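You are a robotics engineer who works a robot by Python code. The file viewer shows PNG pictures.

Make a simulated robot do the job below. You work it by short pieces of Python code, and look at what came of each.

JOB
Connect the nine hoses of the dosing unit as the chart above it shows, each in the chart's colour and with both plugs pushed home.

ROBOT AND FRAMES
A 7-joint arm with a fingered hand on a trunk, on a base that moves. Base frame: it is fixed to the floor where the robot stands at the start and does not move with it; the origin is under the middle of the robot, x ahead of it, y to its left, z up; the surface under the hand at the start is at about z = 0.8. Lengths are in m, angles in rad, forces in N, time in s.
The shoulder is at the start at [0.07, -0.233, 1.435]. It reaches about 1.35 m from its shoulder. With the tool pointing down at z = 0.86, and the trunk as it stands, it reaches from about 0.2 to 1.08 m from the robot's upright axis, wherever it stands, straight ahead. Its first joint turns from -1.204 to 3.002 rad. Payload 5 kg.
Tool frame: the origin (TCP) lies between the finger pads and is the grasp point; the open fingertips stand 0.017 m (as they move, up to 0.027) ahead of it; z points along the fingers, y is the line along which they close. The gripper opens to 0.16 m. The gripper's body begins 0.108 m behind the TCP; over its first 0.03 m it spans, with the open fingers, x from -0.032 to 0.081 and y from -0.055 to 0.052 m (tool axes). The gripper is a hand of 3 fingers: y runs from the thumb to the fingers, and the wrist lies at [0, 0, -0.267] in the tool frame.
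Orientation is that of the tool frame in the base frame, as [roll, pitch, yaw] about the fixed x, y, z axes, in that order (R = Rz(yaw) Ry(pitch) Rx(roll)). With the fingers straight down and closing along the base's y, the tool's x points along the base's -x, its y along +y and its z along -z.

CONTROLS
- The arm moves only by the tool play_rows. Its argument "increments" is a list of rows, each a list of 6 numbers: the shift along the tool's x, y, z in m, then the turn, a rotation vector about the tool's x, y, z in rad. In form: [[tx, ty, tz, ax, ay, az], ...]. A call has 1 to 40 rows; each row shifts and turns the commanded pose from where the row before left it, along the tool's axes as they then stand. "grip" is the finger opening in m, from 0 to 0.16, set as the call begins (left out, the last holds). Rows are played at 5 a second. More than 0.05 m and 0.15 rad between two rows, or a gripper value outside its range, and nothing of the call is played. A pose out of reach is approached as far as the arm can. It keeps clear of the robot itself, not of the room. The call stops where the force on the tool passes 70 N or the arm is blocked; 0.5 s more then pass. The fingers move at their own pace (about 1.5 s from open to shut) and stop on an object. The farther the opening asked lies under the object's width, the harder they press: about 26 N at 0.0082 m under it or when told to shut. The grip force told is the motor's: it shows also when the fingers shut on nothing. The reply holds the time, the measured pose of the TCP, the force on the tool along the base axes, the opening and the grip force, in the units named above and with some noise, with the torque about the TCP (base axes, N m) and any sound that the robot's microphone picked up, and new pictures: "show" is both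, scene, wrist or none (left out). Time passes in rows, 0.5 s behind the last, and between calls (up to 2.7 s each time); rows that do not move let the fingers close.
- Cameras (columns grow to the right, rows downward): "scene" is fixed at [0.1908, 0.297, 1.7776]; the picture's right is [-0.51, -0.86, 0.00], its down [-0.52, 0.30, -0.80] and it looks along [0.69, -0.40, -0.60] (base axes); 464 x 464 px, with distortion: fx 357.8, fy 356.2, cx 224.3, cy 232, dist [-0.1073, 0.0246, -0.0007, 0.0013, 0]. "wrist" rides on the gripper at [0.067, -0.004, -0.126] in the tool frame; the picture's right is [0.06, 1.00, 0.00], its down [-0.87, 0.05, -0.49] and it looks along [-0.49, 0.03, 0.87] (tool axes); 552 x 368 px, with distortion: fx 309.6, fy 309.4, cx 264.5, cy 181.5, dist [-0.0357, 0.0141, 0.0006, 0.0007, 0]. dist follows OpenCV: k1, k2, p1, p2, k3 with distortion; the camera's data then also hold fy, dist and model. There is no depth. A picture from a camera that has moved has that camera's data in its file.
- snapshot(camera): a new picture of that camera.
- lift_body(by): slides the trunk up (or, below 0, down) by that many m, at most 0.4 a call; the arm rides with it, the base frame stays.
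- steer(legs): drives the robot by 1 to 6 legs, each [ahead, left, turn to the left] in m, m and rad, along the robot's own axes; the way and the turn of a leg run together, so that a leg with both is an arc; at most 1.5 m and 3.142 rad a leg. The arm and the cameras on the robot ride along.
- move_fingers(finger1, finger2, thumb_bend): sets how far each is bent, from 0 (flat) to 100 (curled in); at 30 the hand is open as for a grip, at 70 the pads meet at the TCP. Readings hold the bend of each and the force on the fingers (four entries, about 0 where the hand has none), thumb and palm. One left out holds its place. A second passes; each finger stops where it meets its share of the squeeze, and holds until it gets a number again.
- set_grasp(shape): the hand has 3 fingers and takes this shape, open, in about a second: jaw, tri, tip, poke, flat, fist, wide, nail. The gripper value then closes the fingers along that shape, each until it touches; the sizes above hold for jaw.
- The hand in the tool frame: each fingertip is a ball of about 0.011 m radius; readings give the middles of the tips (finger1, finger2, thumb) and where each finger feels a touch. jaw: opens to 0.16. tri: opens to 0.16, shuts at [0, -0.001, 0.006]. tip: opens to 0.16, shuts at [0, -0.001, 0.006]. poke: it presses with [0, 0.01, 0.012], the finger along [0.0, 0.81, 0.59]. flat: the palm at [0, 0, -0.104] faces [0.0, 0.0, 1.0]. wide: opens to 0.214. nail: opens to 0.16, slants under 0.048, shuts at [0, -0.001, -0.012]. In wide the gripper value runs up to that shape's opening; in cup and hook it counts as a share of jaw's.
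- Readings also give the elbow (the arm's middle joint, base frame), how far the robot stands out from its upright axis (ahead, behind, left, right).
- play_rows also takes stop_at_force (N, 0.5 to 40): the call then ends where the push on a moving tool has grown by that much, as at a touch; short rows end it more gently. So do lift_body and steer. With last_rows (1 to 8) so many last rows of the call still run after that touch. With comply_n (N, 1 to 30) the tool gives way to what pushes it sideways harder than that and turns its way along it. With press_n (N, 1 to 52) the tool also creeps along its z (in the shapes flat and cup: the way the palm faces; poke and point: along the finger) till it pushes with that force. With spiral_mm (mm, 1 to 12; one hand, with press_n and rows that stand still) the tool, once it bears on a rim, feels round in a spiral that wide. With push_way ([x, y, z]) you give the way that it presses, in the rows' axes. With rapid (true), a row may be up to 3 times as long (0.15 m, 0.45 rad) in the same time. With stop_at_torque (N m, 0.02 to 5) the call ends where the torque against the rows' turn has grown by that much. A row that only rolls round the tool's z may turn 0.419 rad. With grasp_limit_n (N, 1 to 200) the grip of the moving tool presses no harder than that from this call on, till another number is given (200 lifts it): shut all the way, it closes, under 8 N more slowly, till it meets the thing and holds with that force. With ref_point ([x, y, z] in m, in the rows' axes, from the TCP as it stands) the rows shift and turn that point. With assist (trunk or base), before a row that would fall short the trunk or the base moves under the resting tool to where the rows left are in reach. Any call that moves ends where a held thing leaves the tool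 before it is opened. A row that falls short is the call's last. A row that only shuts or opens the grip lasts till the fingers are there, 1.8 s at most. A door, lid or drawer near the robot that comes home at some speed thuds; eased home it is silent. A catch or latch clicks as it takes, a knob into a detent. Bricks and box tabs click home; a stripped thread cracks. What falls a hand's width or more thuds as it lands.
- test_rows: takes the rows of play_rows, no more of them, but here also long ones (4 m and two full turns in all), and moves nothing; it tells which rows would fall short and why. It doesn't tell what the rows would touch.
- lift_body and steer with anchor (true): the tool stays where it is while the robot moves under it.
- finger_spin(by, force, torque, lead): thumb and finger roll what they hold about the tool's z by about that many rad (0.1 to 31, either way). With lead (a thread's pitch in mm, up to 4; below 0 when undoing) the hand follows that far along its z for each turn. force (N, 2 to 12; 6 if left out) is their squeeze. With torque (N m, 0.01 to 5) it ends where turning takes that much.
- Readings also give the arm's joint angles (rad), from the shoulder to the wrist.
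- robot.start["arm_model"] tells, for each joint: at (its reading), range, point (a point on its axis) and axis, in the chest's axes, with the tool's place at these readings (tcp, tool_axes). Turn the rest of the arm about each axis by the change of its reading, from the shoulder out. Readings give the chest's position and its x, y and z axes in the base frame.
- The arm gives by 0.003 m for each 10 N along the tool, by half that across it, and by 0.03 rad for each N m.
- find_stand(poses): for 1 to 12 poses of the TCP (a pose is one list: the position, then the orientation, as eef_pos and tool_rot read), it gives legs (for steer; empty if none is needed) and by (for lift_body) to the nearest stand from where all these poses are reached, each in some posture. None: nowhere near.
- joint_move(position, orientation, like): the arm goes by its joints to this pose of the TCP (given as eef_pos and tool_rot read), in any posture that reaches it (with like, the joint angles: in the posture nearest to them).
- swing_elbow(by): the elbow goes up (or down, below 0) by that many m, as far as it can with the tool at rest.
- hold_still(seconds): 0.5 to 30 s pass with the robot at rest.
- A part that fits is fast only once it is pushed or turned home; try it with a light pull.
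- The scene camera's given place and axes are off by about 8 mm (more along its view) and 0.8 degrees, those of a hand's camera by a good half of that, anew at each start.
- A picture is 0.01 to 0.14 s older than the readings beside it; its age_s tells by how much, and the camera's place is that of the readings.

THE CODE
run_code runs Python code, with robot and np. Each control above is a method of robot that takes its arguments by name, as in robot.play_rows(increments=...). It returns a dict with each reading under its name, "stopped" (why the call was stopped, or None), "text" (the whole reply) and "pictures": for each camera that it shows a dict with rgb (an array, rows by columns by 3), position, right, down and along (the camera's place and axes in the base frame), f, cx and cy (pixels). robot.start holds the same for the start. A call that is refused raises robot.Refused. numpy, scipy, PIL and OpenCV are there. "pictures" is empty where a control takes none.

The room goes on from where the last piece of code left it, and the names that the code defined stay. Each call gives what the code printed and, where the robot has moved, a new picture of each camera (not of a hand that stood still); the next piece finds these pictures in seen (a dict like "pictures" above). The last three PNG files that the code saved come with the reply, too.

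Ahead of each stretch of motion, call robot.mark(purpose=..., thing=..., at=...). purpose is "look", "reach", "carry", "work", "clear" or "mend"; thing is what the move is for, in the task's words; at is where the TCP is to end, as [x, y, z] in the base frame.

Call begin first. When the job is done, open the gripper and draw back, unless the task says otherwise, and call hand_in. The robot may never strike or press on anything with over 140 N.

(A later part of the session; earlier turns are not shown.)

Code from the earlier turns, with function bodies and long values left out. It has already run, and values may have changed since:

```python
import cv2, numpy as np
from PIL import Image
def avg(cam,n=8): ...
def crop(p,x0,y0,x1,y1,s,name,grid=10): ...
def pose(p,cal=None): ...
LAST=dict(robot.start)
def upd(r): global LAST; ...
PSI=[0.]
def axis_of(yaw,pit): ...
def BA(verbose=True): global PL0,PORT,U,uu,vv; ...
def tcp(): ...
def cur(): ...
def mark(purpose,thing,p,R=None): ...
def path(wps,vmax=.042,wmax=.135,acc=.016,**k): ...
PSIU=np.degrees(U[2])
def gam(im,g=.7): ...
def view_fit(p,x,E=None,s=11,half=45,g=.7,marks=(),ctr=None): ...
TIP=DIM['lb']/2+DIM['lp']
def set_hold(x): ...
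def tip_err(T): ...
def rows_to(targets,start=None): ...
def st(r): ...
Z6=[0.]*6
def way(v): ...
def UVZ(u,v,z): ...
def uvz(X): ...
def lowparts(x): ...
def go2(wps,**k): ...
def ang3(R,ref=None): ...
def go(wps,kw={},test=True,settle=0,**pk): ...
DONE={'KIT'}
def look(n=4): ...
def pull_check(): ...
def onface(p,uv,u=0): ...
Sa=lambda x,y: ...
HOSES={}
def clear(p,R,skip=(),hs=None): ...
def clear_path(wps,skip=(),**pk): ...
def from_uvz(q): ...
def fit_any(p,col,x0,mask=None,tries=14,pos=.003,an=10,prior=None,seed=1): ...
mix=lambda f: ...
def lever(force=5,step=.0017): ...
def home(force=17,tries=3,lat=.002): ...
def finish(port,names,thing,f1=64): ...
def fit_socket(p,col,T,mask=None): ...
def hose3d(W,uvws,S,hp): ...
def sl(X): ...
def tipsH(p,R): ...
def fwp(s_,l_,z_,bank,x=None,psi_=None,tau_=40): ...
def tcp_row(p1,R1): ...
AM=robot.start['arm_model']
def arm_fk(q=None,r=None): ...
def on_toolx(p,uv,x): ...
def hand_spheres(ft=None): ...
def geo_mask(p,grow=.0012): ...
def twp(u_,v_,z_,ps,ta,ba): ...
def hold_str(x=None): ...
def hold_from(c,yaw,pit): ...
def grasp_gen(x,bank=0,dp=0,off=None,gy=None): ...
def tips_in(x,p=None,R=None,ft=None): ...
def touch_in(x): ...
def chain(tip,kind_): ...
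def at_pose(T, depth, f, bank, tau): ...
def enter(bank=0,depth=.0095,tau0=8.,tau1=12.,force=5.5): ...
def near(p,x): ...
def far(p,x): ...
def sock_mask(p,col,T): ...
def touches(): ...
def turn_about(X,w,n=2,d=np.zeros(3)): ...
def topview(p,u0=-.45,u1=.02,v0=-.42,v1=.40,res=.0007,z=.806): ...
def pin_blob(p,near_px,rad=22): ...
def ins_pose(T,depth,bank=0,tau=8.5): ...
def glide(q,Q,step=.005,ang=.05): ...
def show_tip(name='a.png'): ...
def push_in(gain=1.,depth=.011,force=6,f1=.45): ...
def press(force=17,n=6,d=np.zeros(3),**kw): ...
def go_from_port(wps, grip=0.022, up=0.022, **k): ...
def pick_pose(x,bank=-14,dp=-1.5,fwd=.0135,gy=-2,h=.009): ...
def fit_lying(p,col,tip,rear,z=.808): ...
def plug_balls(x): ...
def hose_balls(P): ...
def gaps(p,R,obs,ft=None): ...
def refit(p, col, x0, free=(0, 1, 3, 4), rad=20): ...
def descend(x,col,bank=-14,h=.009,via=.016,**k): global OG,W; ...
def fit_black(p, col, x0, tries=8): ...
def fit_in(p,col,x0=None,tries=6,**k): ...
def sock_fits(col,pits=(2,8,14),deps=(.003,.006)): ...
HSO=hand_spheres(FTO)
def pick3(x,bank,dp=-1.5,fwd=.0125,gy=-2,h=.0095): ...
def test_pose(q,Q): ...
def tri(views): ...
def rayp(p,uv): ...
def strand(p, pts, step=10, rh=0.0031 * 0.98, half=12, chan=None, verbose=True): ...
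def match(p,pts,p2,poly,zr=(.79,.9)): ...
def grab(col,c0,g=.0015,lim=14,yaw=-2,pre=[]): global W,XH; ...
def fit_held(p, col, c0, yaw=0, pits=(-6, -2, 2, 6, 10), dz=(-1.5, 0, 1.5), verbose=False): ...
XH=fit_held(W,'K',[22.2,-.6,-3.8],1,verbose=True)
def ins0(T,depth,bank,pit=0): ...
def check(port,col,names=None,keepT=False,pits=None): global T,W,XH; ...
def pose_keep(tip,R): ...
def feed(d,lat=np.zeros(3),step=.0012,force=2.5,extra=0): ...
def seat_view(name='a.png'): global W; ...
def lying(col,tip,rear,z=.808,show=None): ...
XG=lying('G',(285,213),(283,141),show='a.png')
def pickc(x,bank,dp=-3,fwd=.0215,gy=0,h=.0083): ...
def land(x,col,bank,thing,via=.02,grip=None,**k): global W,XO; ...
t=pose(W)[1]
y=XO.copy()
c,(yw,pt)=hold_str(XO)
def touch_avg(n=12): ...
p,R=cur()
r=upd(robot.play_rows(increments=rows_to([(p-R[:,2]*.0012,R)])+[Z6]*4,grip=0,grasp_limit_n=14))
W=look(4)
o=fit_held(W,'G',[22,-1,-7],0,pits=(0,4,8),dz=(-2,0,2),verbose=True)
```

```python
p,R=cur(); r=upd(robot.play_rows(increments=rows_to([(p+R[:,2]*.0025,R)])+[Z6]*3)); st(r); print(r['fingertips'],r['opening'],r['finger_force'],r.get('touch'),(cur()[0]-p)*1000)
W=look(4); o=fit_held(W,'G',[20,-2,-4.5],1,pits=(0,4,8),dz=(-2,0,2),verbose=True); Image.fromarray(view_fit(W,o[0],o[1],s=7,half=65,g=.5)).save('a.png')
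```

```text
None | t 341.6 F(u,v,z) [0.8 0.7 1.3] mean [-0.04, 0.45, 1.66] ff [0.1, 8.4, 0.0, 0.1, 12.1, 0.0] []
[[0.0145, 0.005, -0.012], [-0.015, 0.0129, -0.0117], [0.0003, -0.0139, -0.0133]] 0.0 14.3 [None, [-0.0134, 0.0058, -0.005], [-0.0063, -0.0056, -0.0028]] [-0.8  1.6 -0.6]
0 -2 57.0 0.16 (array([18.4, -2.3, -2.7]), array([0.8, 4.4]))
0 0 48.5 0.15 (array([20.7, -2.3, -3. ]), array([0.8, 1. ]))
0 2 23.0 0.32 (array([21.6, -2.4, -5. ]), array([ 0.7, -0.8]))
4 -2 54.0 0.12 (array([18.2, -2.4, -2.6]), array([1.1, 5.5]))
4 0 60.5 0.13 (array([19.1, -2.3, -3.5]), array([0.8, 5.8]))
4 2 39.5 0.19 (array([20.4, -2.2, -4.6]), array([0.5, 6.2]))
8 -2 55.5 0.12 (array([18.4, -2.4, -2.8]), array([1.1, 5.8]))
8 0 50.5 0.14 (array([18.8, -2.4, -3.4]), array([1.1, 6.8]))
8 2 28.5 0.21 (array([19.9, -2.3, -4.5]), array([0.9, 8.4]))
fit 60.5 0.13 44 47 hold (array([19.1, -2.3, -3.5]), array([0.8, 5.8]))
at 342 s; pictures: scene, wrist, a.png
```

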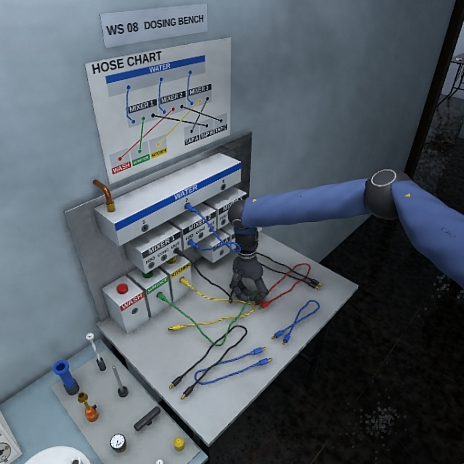

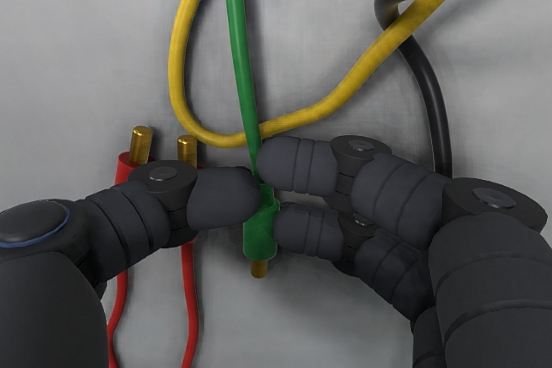

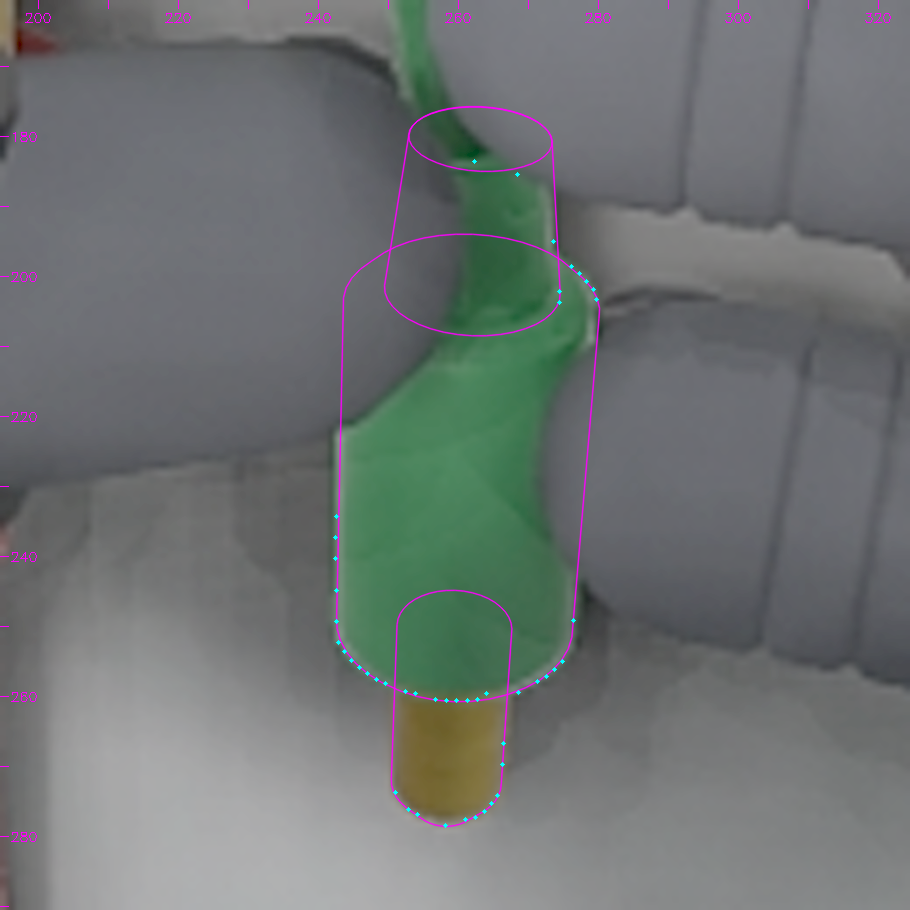

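```python
DS=.995; set_hold(near(W,o[0])); print(hold_str()); HS=hand_spheres(); T=PORT['M1C']+[0,0,.001]-vv*.0004
del HOSES['grn']
for b in(-15,-20,-25,-30): print(b,np.round(ang3(ins0(T,0,b)[1],0),1),clear(*ins0(T,.006,b)),clear(*ins0(T,.0157,b,4))['unit'])
q,Q=ins0(T,-.008,-24,1); p,R=cur(); a=ang3(Q,0)
wps=[(p+[0,0,.045]-uu*.006,PSI[0],-2,-9),(UVZ(-.275,-.04,.915),-35,3,-10),(UVZ(-.31,.06,.975),-5,5,-16),(UVZ(-.26,.165,1.02),a[0],5,-22),(UVZ(-.13,.175,1.036),a[0],3,a[2]),(q-uu*.03+vv*.004,)+a,(q,)+a]
cp=clear_path(wps); print(cp)
if all(v[0]>=8 for k,v in cp[1].items() if k not in('K2','yel')):
    mark('carry','green hose plug to MIXER 1 CONC',q,Q)
    r=go(wps,vmax=.038,settle=1); print(r['fingertips'],r.get('touch')); check('M1C','G')
```

```text
(array([20.5, -2.2, -5.1]), array([0.8, 5.8]))
-15 [ 15.   -2.6 -15. ] {'table': (219, 'f2'), 'unit': (-6, 'wrist-water'), 'plugs': (15, 'th-M1O'), 'blue': (66, 'th'), 'yel': (149, 'th'), 'K2': (16, 'th')} (-1, 'wrist-water')
-20 [ 14.9  -2.5 -20. ] {'table': (216, 'f2'), 'unit': (-6, 'wrist-water'), 'plugs': (18, 'th-M1O'), 'blue': (70, 'th'), 'yel': (149, 'f2'), 'K2': (20, 'th')} (-1, 'wrist-water')
-25 [ 14.9  -2.4 -25. ] {'table': (212, 'f2'), 'unit': (-8, 'wrist-water'), 'plugs': (21, 'th-M1O'), 'blue': (73, 'th'), 'yel': (148, 'f2'), 'K2': (23, 'th')} (-2, 'wrist-water')
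-30 [ 14.9  -2.4 -30. ] {'table': (208, 'f2'), 'unit': (-9, 'wrist-water'), 'plugs': (25, 'th-M1O'), 'blue': (76, 'th'), 'yel': (147, 'f2'), 'K2': (26, 'th')} (-2, 'wrist-water')
(20, {'table': (14, 'f2', 0), 'unit': (10, 'wrist-water', 19), 'plugs': (22, 'th-M1O', 19), 'blue': (2, 'wrist', 6), 'yel': (10, 'f1', 0), 'K2': (12, 'f1', 0)})
at 342 s; pictures: none, as the robot has not moved
```

```python
q,Q=ins0(T,-.008,-20,3.5); a=ang3(Q,0)
wps=[(p+[0,0,.045]-uu*.01,PSI[0],-2,-8),(UVZ(-.28,-.05,.915),-35,3,-4),(UVZ(-.315,.06,.975),-5,7,-8),(UVZ(-.26,.165,1.02),a[0],5,-18),(UVZ(-.13,.175,1.036),a[0],3,a[2]),(q-uu*.03+vv*.004,)+a,(q,)+a]
cp=clear_path(wps); print(cp,a)
if all(v[0]>=8 for k,v in cp[1].items() if k not in('K2','yel')):
    mark('carry','green hose plug to MIXER 1 CONC',q,Q)
    r=go(wps,vmax=.038,settle=1); print(r['fingertips'],r.get('touch')); check('M1C','G')
```

```text
(20, {'table': (14, 'f2', 0), 'unit': (21, 'wrist-water', 19), 'plugs': (18, 'th-M1O', 19), 'blue': (30, 'palm', 7), 'yel': (10, 'f1', 0), 'K2': (12, 'f1', 0)}) (np.float64(14.932853596899244), np.float64(0.9786186069113734), np.float64(-19.918034817524696))
21 rows; err mm [-0.8 -0.4  0.5] ang [ 15.5   1.  -19.9] | None t 347.0 F [0.5, 1.3, -0.7] ff [0.0, 8.6, 0.0, 0.1, 13.4, 0.1] 
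[[0.0149, 0.0049, -0.0109], [-0.015, 0.0129, -0.0117], [0.0003, -0.0139, -0.0133]] [None, [-0.0142, 0.006, -0.0049], [-0.0048, -0.0056, -0.0031]]
fit 61.5 0.2 46 51 hold (array([20.5, -2.3, -5.1]), array([1. , 4.9]))
ports [('M1C', array([-1.4,  2.7]), 1.02, 43), ('M1H', array([-0.6,  3. ]), 1.024, 48)] offset u,v,z [-0.1 -0.1  1.9]
tip err (array([-8.6, -0.1, -0.9]), array([1.7, 2.4])) {'rear': [-34.9, 9.3, 2.8], 'front': [-4.8, 16.3, 0.0], 'thumb': [-20.5, -7.9, 11.0]}
at 347 s; pictures: scene, wrist, a.png
```

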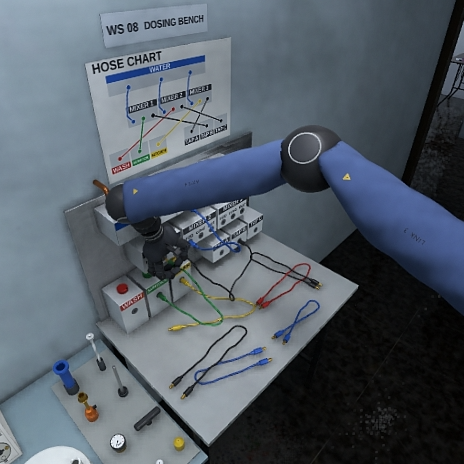

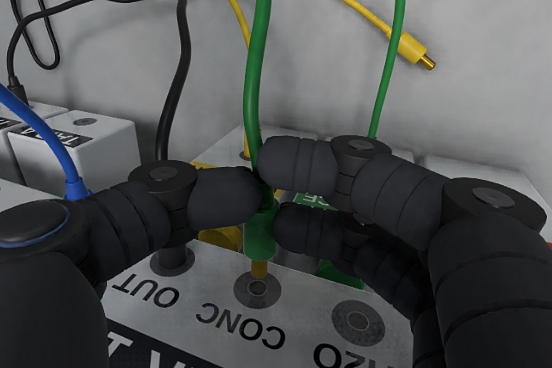

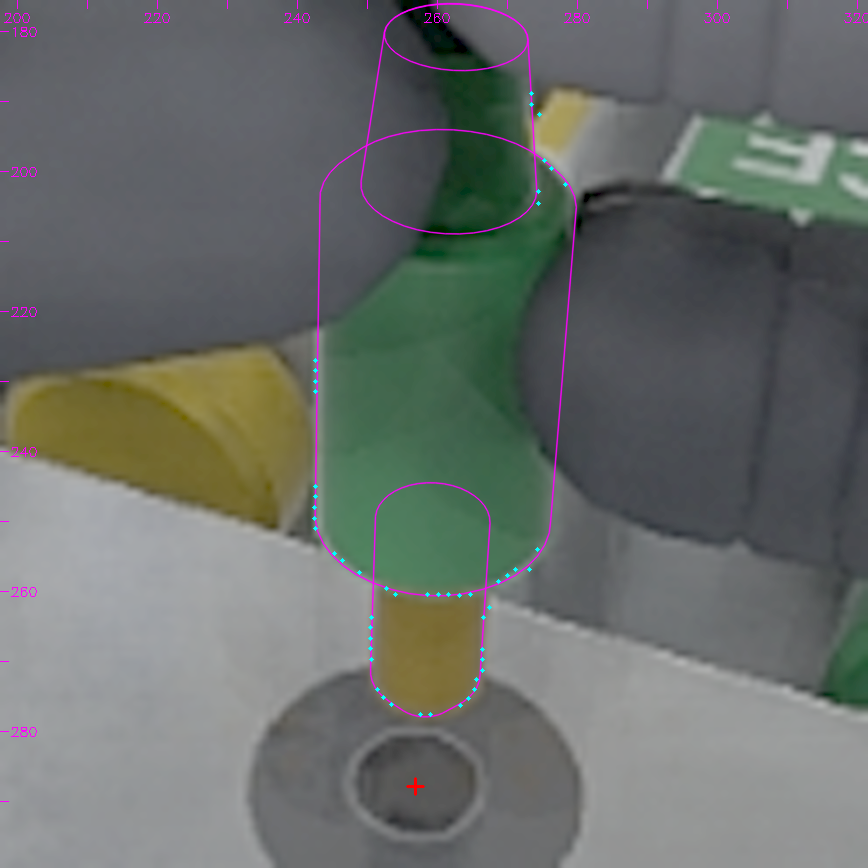

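```python
def approach(port,col,thing,d=-.002,Q=None,dz=0):
    p,R=cur(); Q=R if Q is None else Q; q,_=pose_keep(T+uu*d+[0,0,dz],Q); mark('work',thing,q+uu*(.0157-d),Q)
    r=upd(robot.play_rows(increments=rows_to(glide(q,Q,step=.0035))+[Z6],stop_at_force=3)); st(r); check(port,col)
approach('M1C','G','green hose plug into MIXER 1 CONC',dz=-.0003)
```

```text
None | t 347.8 F(u,v,z) [ 0.4 -0.  -0.6] mean None ff [0.0, 8.5, 0.0, 0.1, 13.4, 0.0] []
fit 53.5 0.24 37 44 hold (array([20.4, -2.4, -5. ]), array([1.6, 5.3]))
ports [('M1C', array([-0.7,  2.2]), 1.014, 39), ('M1H', array([-0.4,  2.2]), 1.016, 45)] offset u,v,z [0.3 0.  1.1]
tip err (array([-1.7, -0.3, -0.9]), array([2.4, 2.5])) {'rear': [-34.6, 9.8, 2.8], 'front': [-4.5, 16.4, -0.1], 'thumb': [-20.4, -7.7, 11.0]}
at 348 s; pictures: scene, wrist, a.png
```

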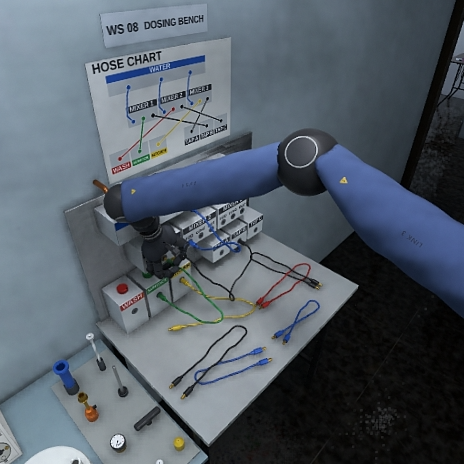

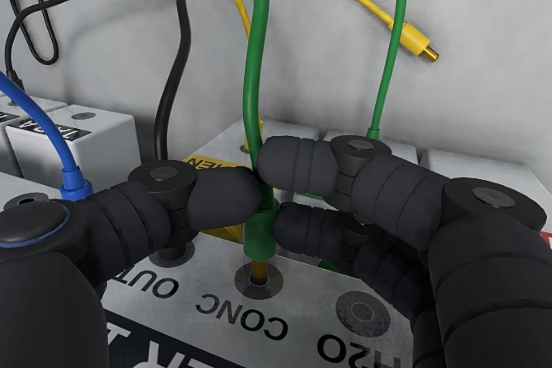

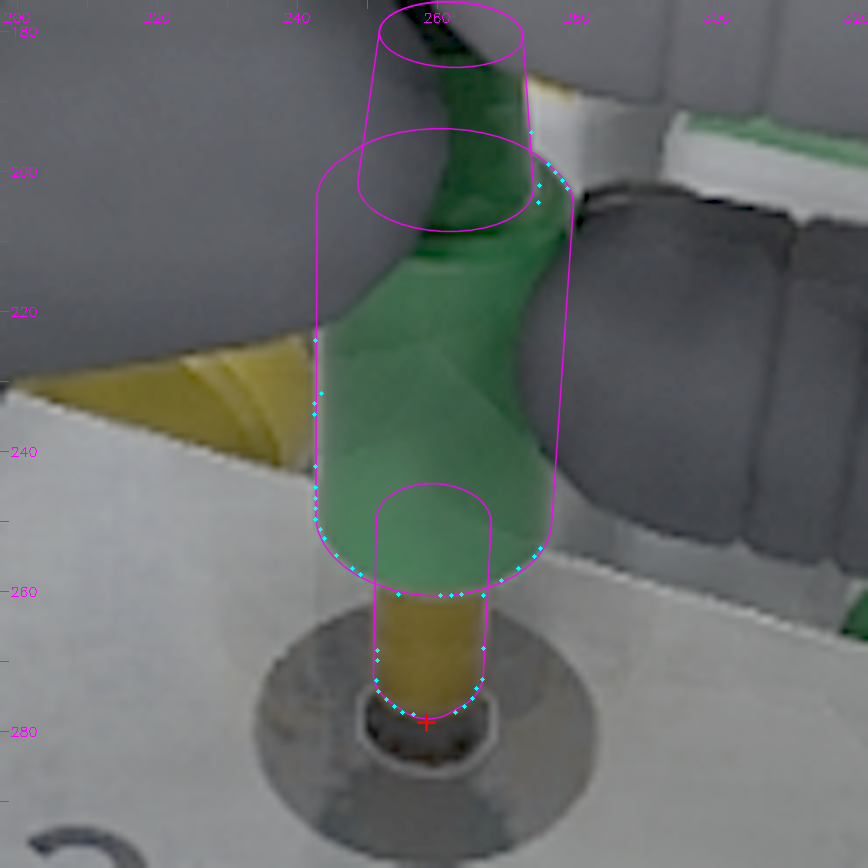

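```python
r=feed(.0105,vv*.0002,step=.0015,force=3); seat_view(); print(touches(),clear(*cur())['unit'])
```

```text
stopped in row 4: the force on the tool changed by as much as was asked; the commanded pose now lies on the row's line, as far along as the tool got | t 349.1 F(u,v,z) [ 0.1 -0.3 -0.8] mean None ff [0.1, 8.4, 0.1, 0.1, 13.7, 0.0] []
moved [ 2.3  0.4 -0.9] tip [ 0.6  0.1 -1.7]
[None, [-33.6, 5.1, -7.8], [-43.8, -5.5, -5.1]] (13, 'wrist-water')
at 349 s; pictures: scene, wrist, a.png
```

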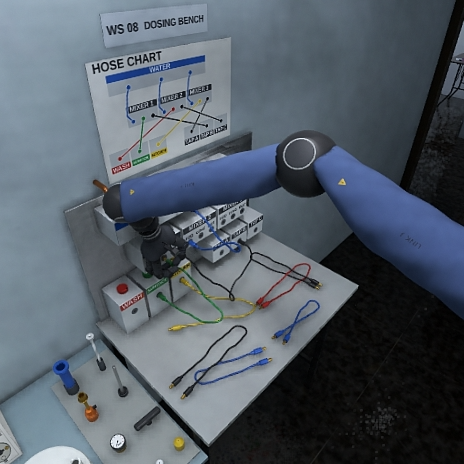

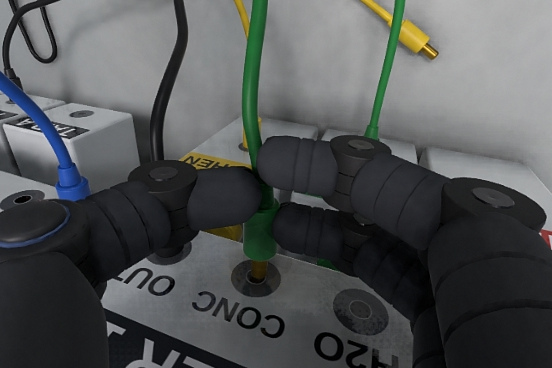

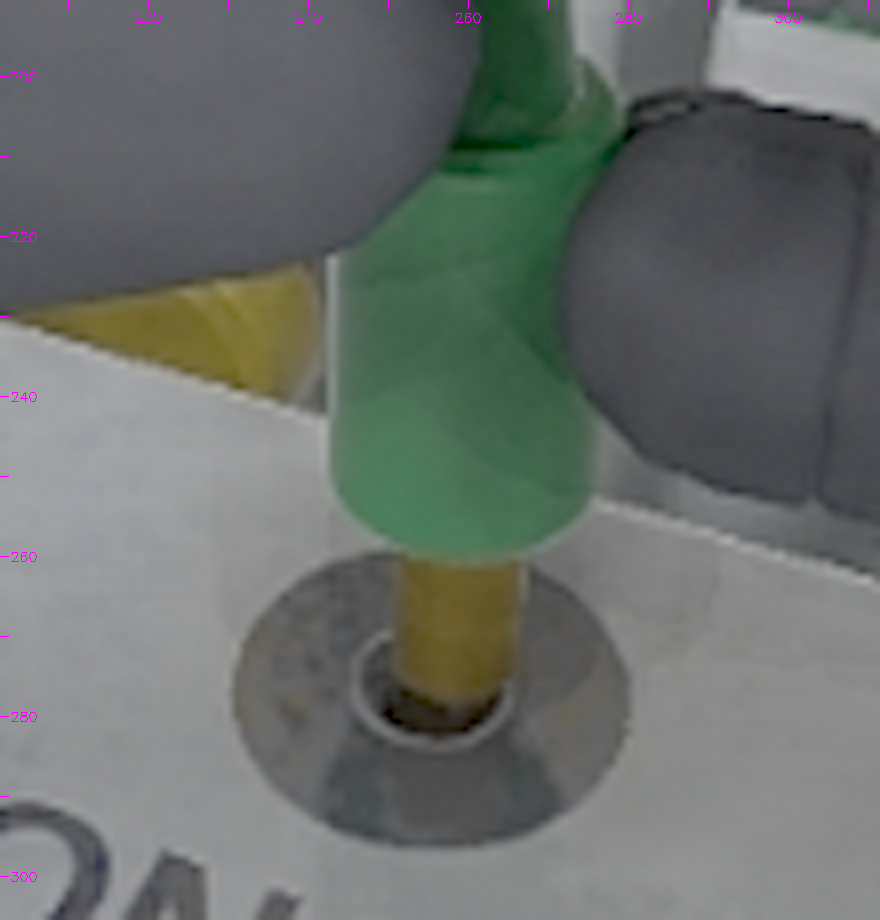

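```python
def plane_off():
    x=XH[0]; tip=x[:3]+axis_of(*x[3:])*TIP; t=pose(W)[1]; X=t+(tip-t)*((T-t)@uu/((tip-t)@uu)); e=X-T; print('offset if at the face (v,z)',np.round([e@vv*1000,e[2]*1000],1)); return e
check('M1C','G'); e=plane_off()
```

```text
fit 53.0 0.14 40 44 hold (array([19.9, -2.4, -4.9]), array([1.3, 6.4]))
ports [('M1C', array([-2.6,  2.1]), 1.013, 38), ('M1H', array([-2.7,  2. ]), 1.015, 40)] offset u,v,z [ 0.4 -0.9  1.2]
tip err (array([-0.2,  1.1, -1. ]), array([2.5, 3.7])) {'rear': [-34.0, 9.8, 3.2], 'front': [-3.9, 16.3, -0.2], 'thumb': [-19.7, -7.7, 11.1]}
offset if at the face (v,z) [ 1.  -1.3]
at 349 s; pictures: a.png
```

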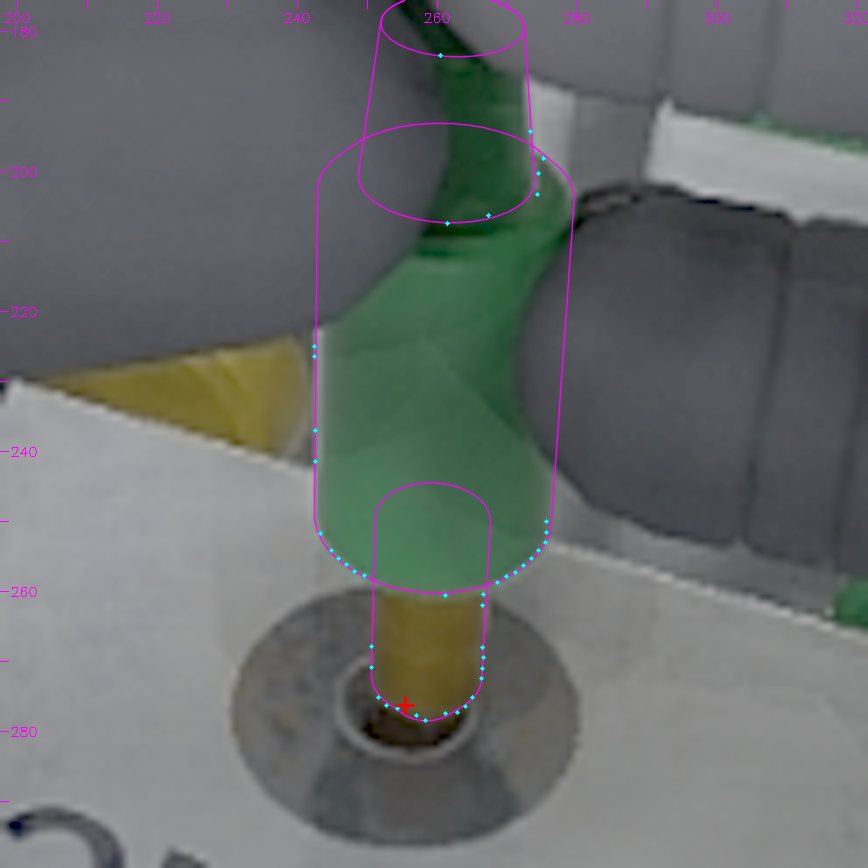

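```python
def feed2(d,lat,step=.0015,force=3,extra=0):
    p,R=cur(); n=int(np.ceil(d/step)); tg=[(p+lat,R)]+[(p+uu*d*(i+1)/n+lat,R) for i in range(n)]
    r=upd(robot.play_rows(increments=rows_to(tg)+[Z6]*extra,stop_at_force=force)); st(r); print('moved',((cur()[0]-p)@np.stack([uu,vv,[0,0,1]],1)*1000).round(1),'tip',tip_err(T)[0]); return r
r=feed2(.009,-vv*.0006+np.array([0,0,.0011])); seat_view(); print(touches(),clear(*cur())['unit'])
```

```text
stopped in row 7: the force on the tool changed by as much as was asked; the commanded pose now lies on the row's line, as far along as the tool got | t 351.0 F(u,v,z) [ 1.5  1.4 -0.5] mean None ff [0.0, 9.2, 0.0, 0.1, 14.4, 0.0] []
moved [ 4.3 -0.4  2.5] tip [4.1 0.7 1.5]
[None, [-28.2, 7.6, -4.1], [-38.7, -5.3, -2.9]] (8, 'wrist-water')
at 351 s; pictures: scene, wrist, a.png
```

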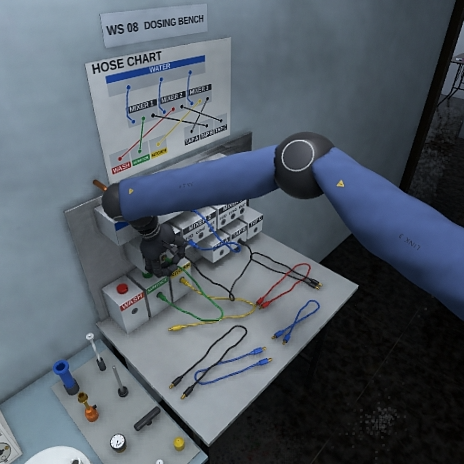

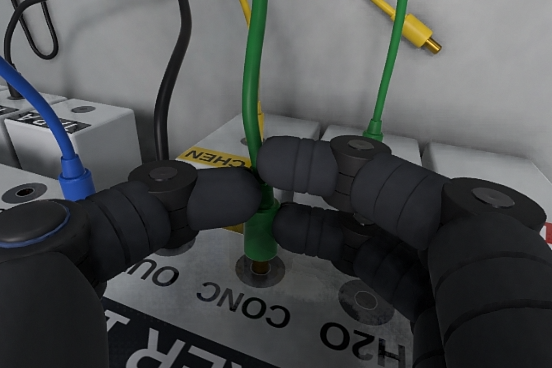

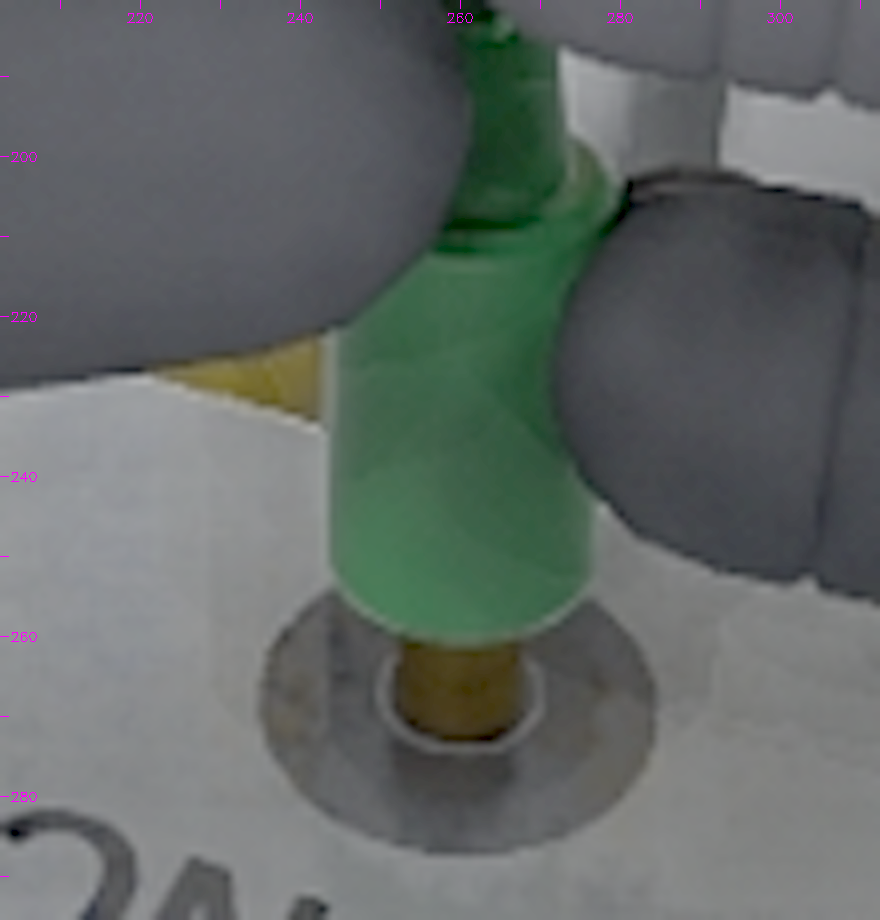

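```python
def press2(force=21,n=10,tilt=0,d=np.zeros(3),piv=.03,**kw):
    p,R=cur(); tg=turn_about(T-uu*piv,-R[:,1]*np.radians(tilt),2,d=np.array(d,float))
    r=upd(robot.play_rows(increments=rows_to(tg)+[Z6]*(n-2),press_n=force,push_way=way(uu),**kw)); st(r)
    print('  moved',((cur()[0]-p)@np.stack([uu,vv,[0,0,1]],1)*1000).round(1),touches(),clear(*cur())['unit']); return 'snap' in str(r.get('heard',''))
snap=press2(21,11,tilt=2.5,grasp_limit_n=20); print(snap); seat_view()
```

```text
None | t 353.5 F(u,v,z) [-22.8  -1.7   0.7] mean [-16.51, -5.51, 0.89] ff [0.1, 11.1, 0.0, 0.0, 27.2, 0.0] []
  moved [ 4.1 -0.1 -0.1] [None, [-25.0, 7.2, -5.0], [-34.3, -5.1, -3.6]] (11, 'palm-water')
False
at 353 s; pictures: scene, wrist, a.png
```

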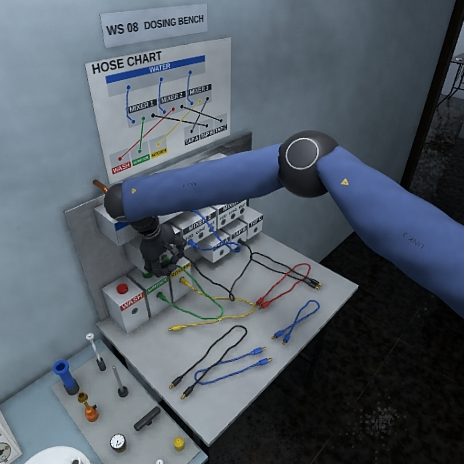

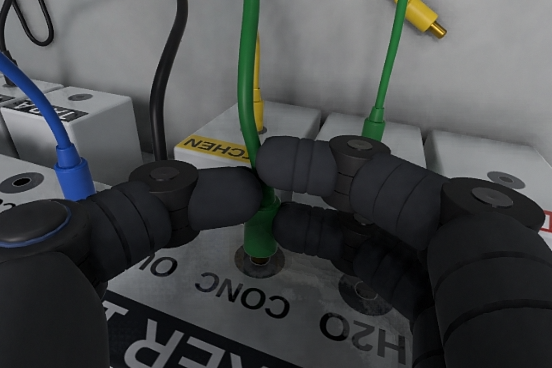

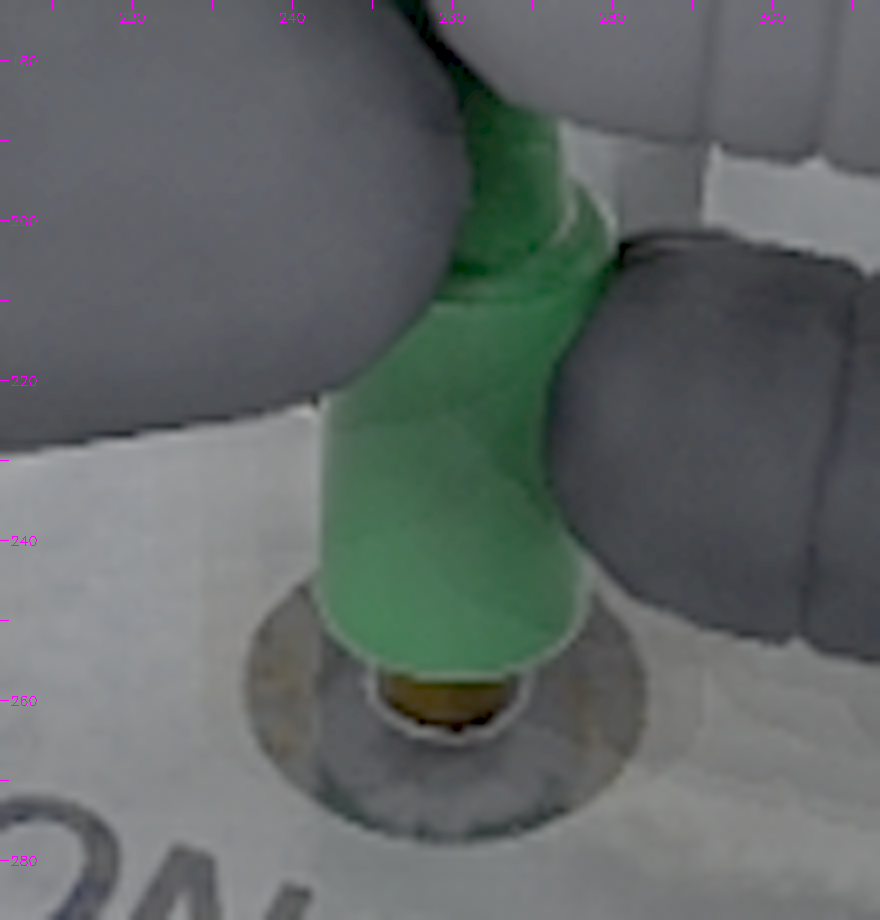

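```python
F=np.array(LAST['wrist_force']); M=np.array(LAST['moment']); pt,Rt=tcp(); Mt=M+np.cross(pt-T,F); B3=np.stack([uu,vv,[0,0,1]],1)
print('F',(F@B3).round(1),'M about the mouth',(Mt@B3).round(3),'line offset v,z mm',np.round([-(Mt@B3)[2]/(F@uu)*1000,(Mt@B3)[1]/(F@uu)*1000],1),LAST['text'][-600:])
```

```text
F [-22.8  -1.7   0.7] M about the mouth [-0.017  0.084  0.011] line offset v,z mm [ 0.5 -3.7] 2, 0.0]
fingertips: [[0.0152, 0.005, -0.0121], [-0.0151, 0.0135, -0.0109], [0.0003, -0.0139, -0.0133]]
touch: [-, [-0.0148, 0.0065, -0.0046], [-0.0055, -0.0056, -0.0022]]
joint angles: [1.857, -0.147, -2.332, 0.963, -1.281, 0.396, 0.784]
elbow: [0.6061, -0.1245, 1.4932]
joints allow a turn about the tool's z of: [2.269, -3.84]
trunk travel left (down, up): [-0.754, 0.186]
robot x, y, heading: [-0.0028, -0.0001, -0.001]
stands out: [1.011, 0.28, 0.28, 0.314]
chest position: [0.0051, -0.0025, 1.3631]
chest axes: [[1.0, 0.0, -0.0035], [0.0001, 1.0, 0.0017], [0.0035, -0.0017, 1.0]]
stops so far: 1
at 353 s; pictures: none, as the robot has not moved
```

```python
snap=press2(25,7,tilt=-.8,d=[0,0,.001]); print(snap); seat_view()
```

```text
None | t 355.1 F(u,v,z) [-22.3  -0.1   1.8] mean [-23.05, -6.36, 1.82] ff [0.0, 12.6, 0.0, 0.1, 28.9, 0.1] []
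  moved [ 0.7  0.  -0.3] [None, [-22.9, 6.8, -4.8], [-34.5, -5.7, -3.0]] (9, 'palm-water')
False
at 355 s; pictures: scene, wrist, a.png
```

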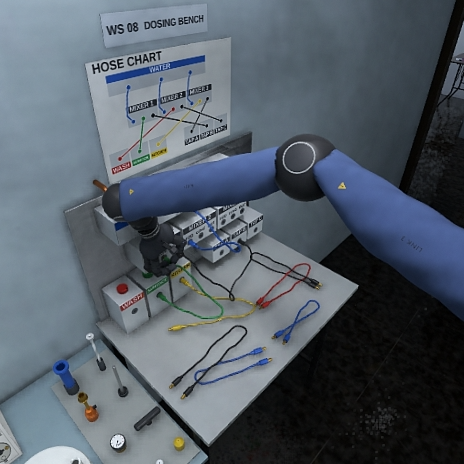

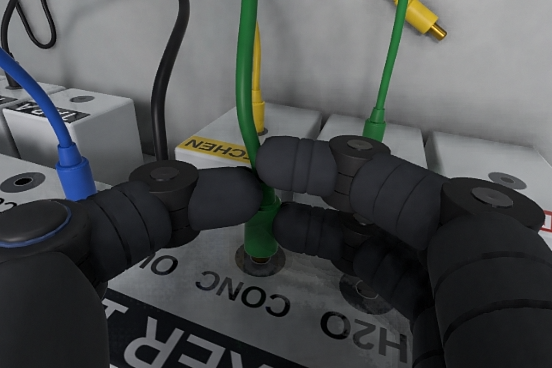

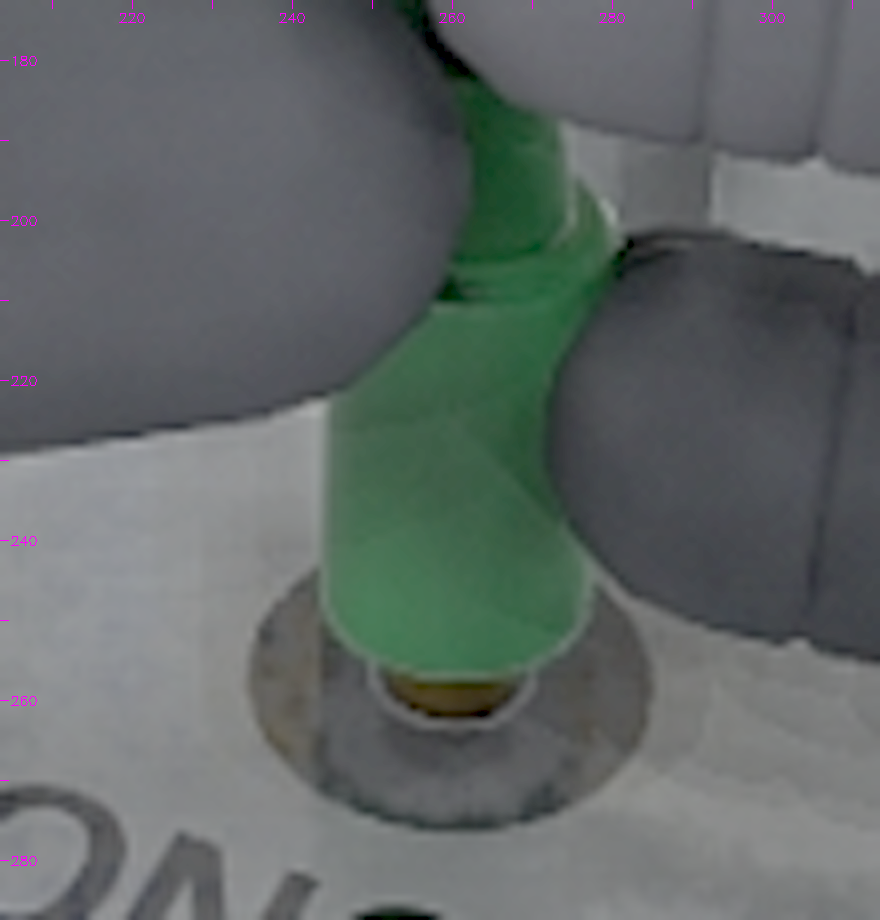

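```python
def loads():
    F=np.array(LAST.get('mean force') or LAST['wrist_force']); M=np.array(LAST['moment']); pt,Rt=tcp(); Mt=M+np.cross(pt-T,F); B3=np.stack([uu,vv,[0,0,1]],1)
    print('F',(F@B3).round(1),'M about the mouth',(Mt@B3).round(3),'hand',np.round(ang3(cur()[1],PSI[0]),1),'tip',tip_err(T)); return F@B3,Mt@B3
loads(); print(LAST['moment'],LAST['wrist_force'])
```

```text
F [-23.9   0.1   1.8] M about the mouth [ 0.     0.121 -0.012] hand [ 15.2   2.6 -20.1] tip (array([8.9, 0.8, 2.3]), array([2.8, 5.1]))
[0.04, -0.14, 0.01] [-21.4, -6.1, 1.8]
at 355 s; pictures: none, as the robot has not moved
```

```python
snap=press2(25,7,tilt=0,d=[0,0,.0022]); print(snap); seat_view(); loads()
```

```text
None | t 356.7 F(u,v,z) [-21.2   0.7   1.9] mean [-14.83, -3.68, 0.03] ff [0.0, 12.7, 0.1, 0.0, 33.7, 0.0] [('heard', 'snap')]
  moved [5.8 0.9 3. ] [None, [-15.9, 7.6, -1.2], [-28.5, -4.9, -0.1]] (2, 'palm-water')
True
F [-15.3   0.5   0. ] M about the mouth [-0.052  0.033 -0.052] hand [ 15.3   2.4 -20. ] tip (array([14.7,  1.7,  5.1]), array([2.8, 4.9]))
at 357 s; pictures: scene, wrist, a.png
```

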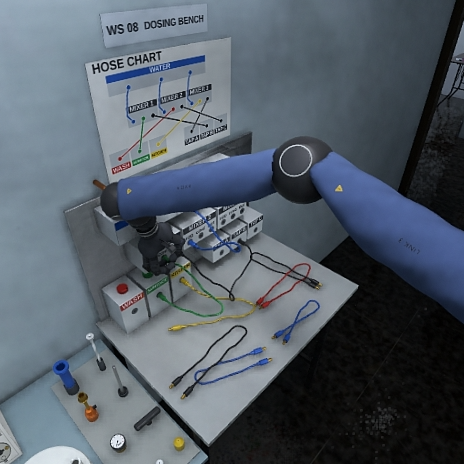

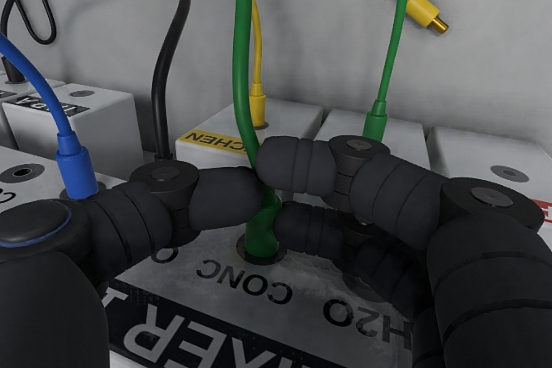

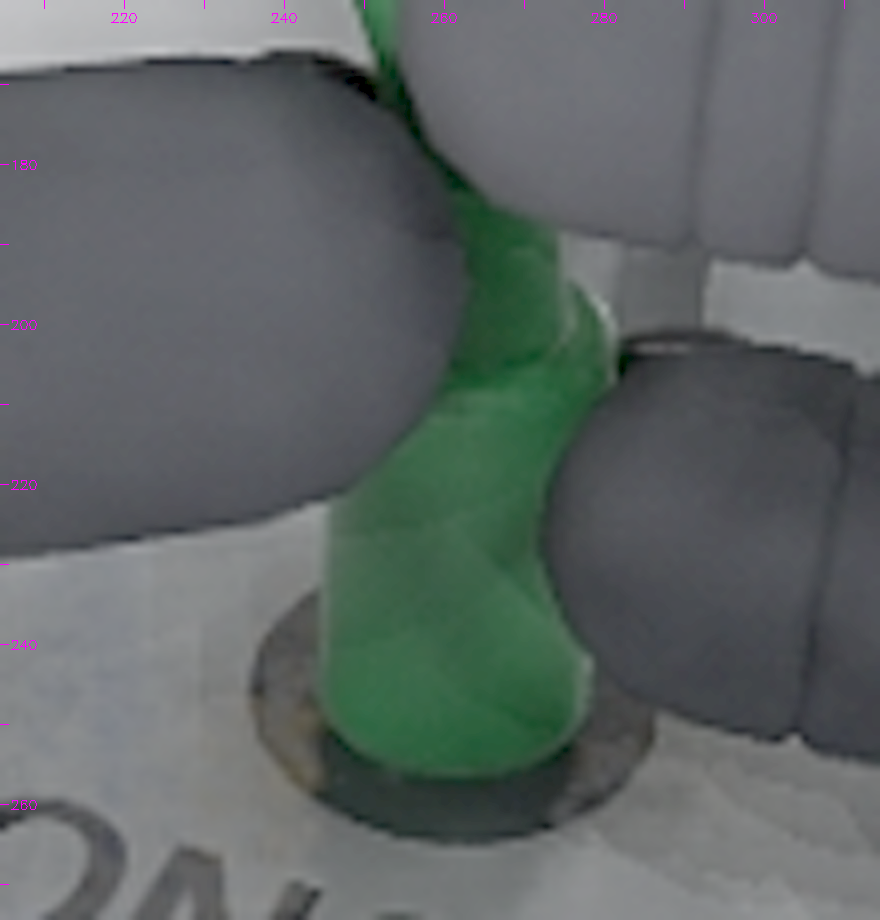

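```python
r=pull_check(); DONE.add('M1C')
S=avg('scene',8); Image.fromarray(gam(topview(S),.8)).save('b.png'); Image.fromarray(gam(crop(S,140,235,300,365,7,None),.7)).save('c.png')
P_,Rf=arm_fk(); pt,Rt=tcp(); print('points in tool frame'); print(((P_-pt)@Rt).round(3)); print(np.round(AM['axis'],2),AM['at'],np.round(AM['point'],3),AM['tcp'],LAST['joint angles'])
```

```text
None | t 358.1 F(u,v,z) [ 4.7  1.4 -1.5] mean [0.94, 1.33, -0.7] ff [0.0, 11.9, 0.1, 0.0, 18.4, 0.0] []
  pull moved -0.8
points in tool frame
[[ 0.91  -0.04  -0.389]
 [ 0.935 -0.12  -0.361]
 [ 0.772 -0.152 -0.392]
 [ 0.383 -0.193 -0.447]
 [ 0.032  0.032 -0.358]
 [ 0.006  0.004 -0.271]
 [ 0.006  0.004 -0.216]
 [ 0.004  0.003 -0.005]]
[[ 0.   -1.    0.  ]
 [ 0.5  -0.   -0.87]
 [ 0.73 -0.53  0.42]
 [-0.38  0.19  0.9 ]
 [ 0.89 -0.18  0.41]
 [ 0.2   0.98 -0.  ]
 [ 0.01 -0.01 -1.  ]] [2.08567, 0.56217, -1.79612, 1.95931, -1.46136, 0.41713, 1.37078] [[ 0.064 -0.14   0.001]
 [ 0.064 -0.228  0.002]
 [ 0.187 -0.318  0.073]
 [ 0.497 -0.496  0.241]
 [ 0.634 -0.093  0.212]
 [ 0.672 -0.101  0.127]
 [ 0.672 -0.102  0.072]] [0.6737, -0.1028, -0.14] [1.857, -0.155, -2.334, 0.941, -1.297, 0.41, 0.763]
at 358 s; pictures: scene, wrist, b.png, c.png
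```

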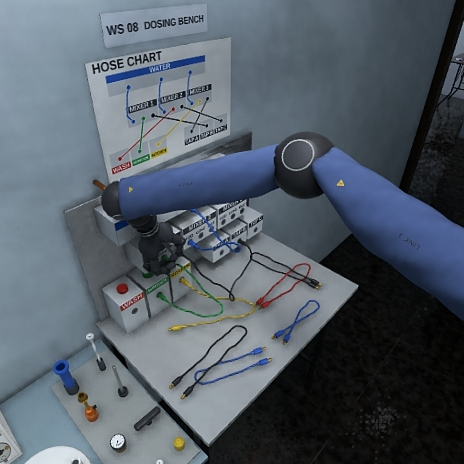

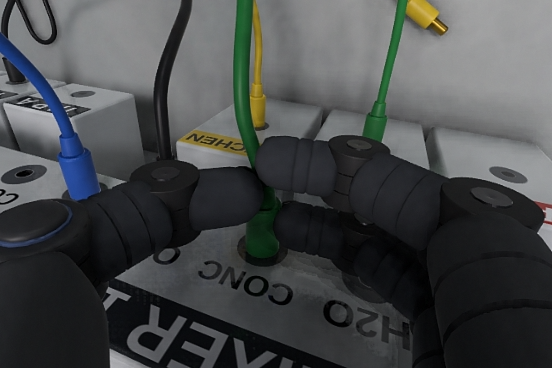

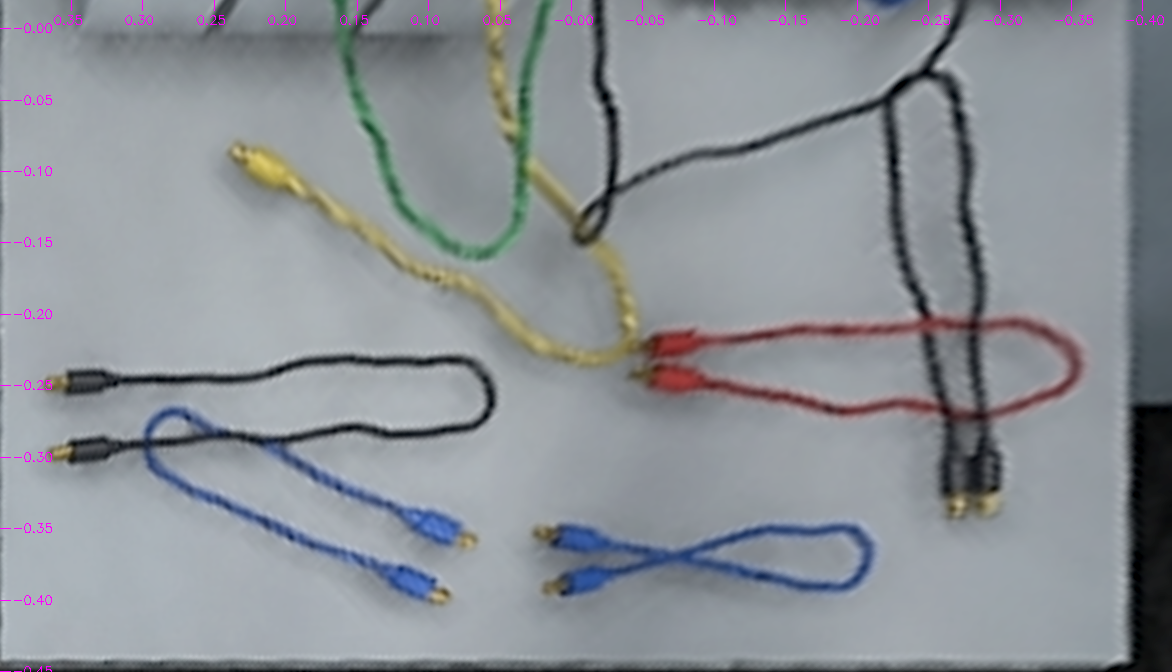

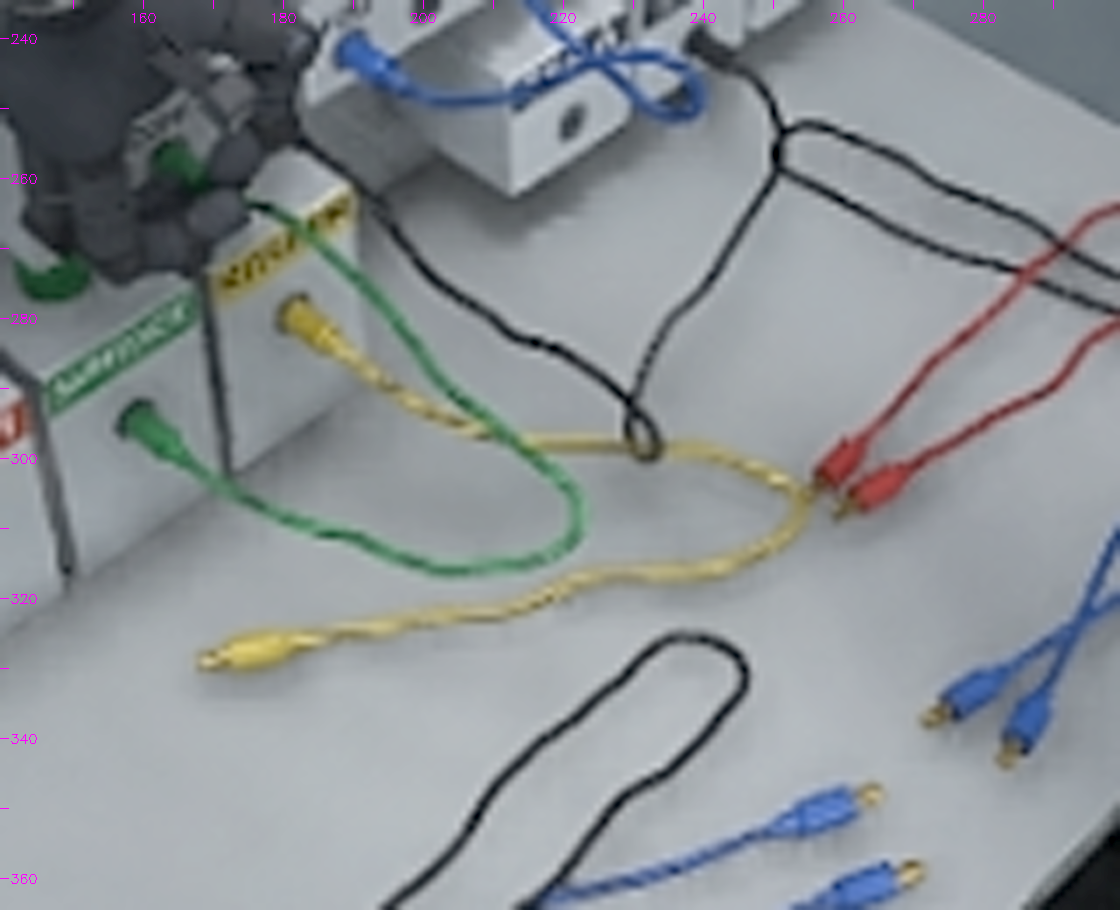

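```python
def release(thing,back=.035,up=.022,grip=.02,side=0.):
    # open, rise off the seated plug and draw back
    p,R=cur(); q=p-R[:,2]*up-uu*.008; e=q-uu*(back-.008)-R[:,2]*.004+vv*side; mark('clear',thing,e,R)
    tg=[(p,R),(p+(q-p)*.3,R),(q,R),(e,R)]
    r=upd(robot.play_rows(increments=rows_to(tg),grip=grip,grasp_limit_n=12)); PSI[0]=ang3(cur()[1],PSI[0])[0]; st(r); return r
HOSES['grn']=[(-.037,.16,1.027),(-.09,.155,1.0),(-.16,.145,.95),(-.21,.14,.89),(-.19,.16,.85),(-.12,.185,.86),(-.037,.2,.885)]
r=release('green hose plug in MIXER 1 CONC'); WG=look(3); Image.fromarray(gam(WG['rgb'],.6)).resize((1104,736),Image.BICUBIC).save('b.png')
HS=HSO; XK=np.r_[UVZ(-.312,-.294,.808),np.radians(PSIU+180),0]; G,Rg=pickc(XK,-12); a=ang3(Rg,190); print(a)
wps=[(UVZ(-.19,.19,1.06),30,3,-16),(UVZ(-.35,.11,1.02),70,2,-8),(UVZ(-.37,-.12,.95),135,0,-8),(G+[0,0,.05],)+a]
cp=clear_path(wps); print(cp); rows,poses=path(wps); print(robot.test_rows(increments=rows[:40])['text'])
```

```text
None | t 361.0 F(u,v,z) [-0.2  0.6  0.2] mean None ff [0.0, 0.0, 0.0, 0.0, 0.0, 0.0] []
(np.float64(195.7280588204993), np.float64(5.485284695572365e-15), np.float64(-12.000000000000002))
(27, {'table': (51, 'f1', 26), 'unit': (54, 'palm-water', 0), 'plugs': (33, 'f2-M1C', 0), 'blue': (38, 'th', 6), 'yel': (180, 'th', 0), 'K2': (59, 'th', 0), 'grn': (38, 'f2', 0)})
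every row is in reach
fingertips at the last pose, as now bent (base frame): [[0.884, -0.501, 0.86], [0.855, -0.509, 0.86], [0.858, -0.465, 0.87]]
at 361 s; pictures: scene, wrist, b.png
```

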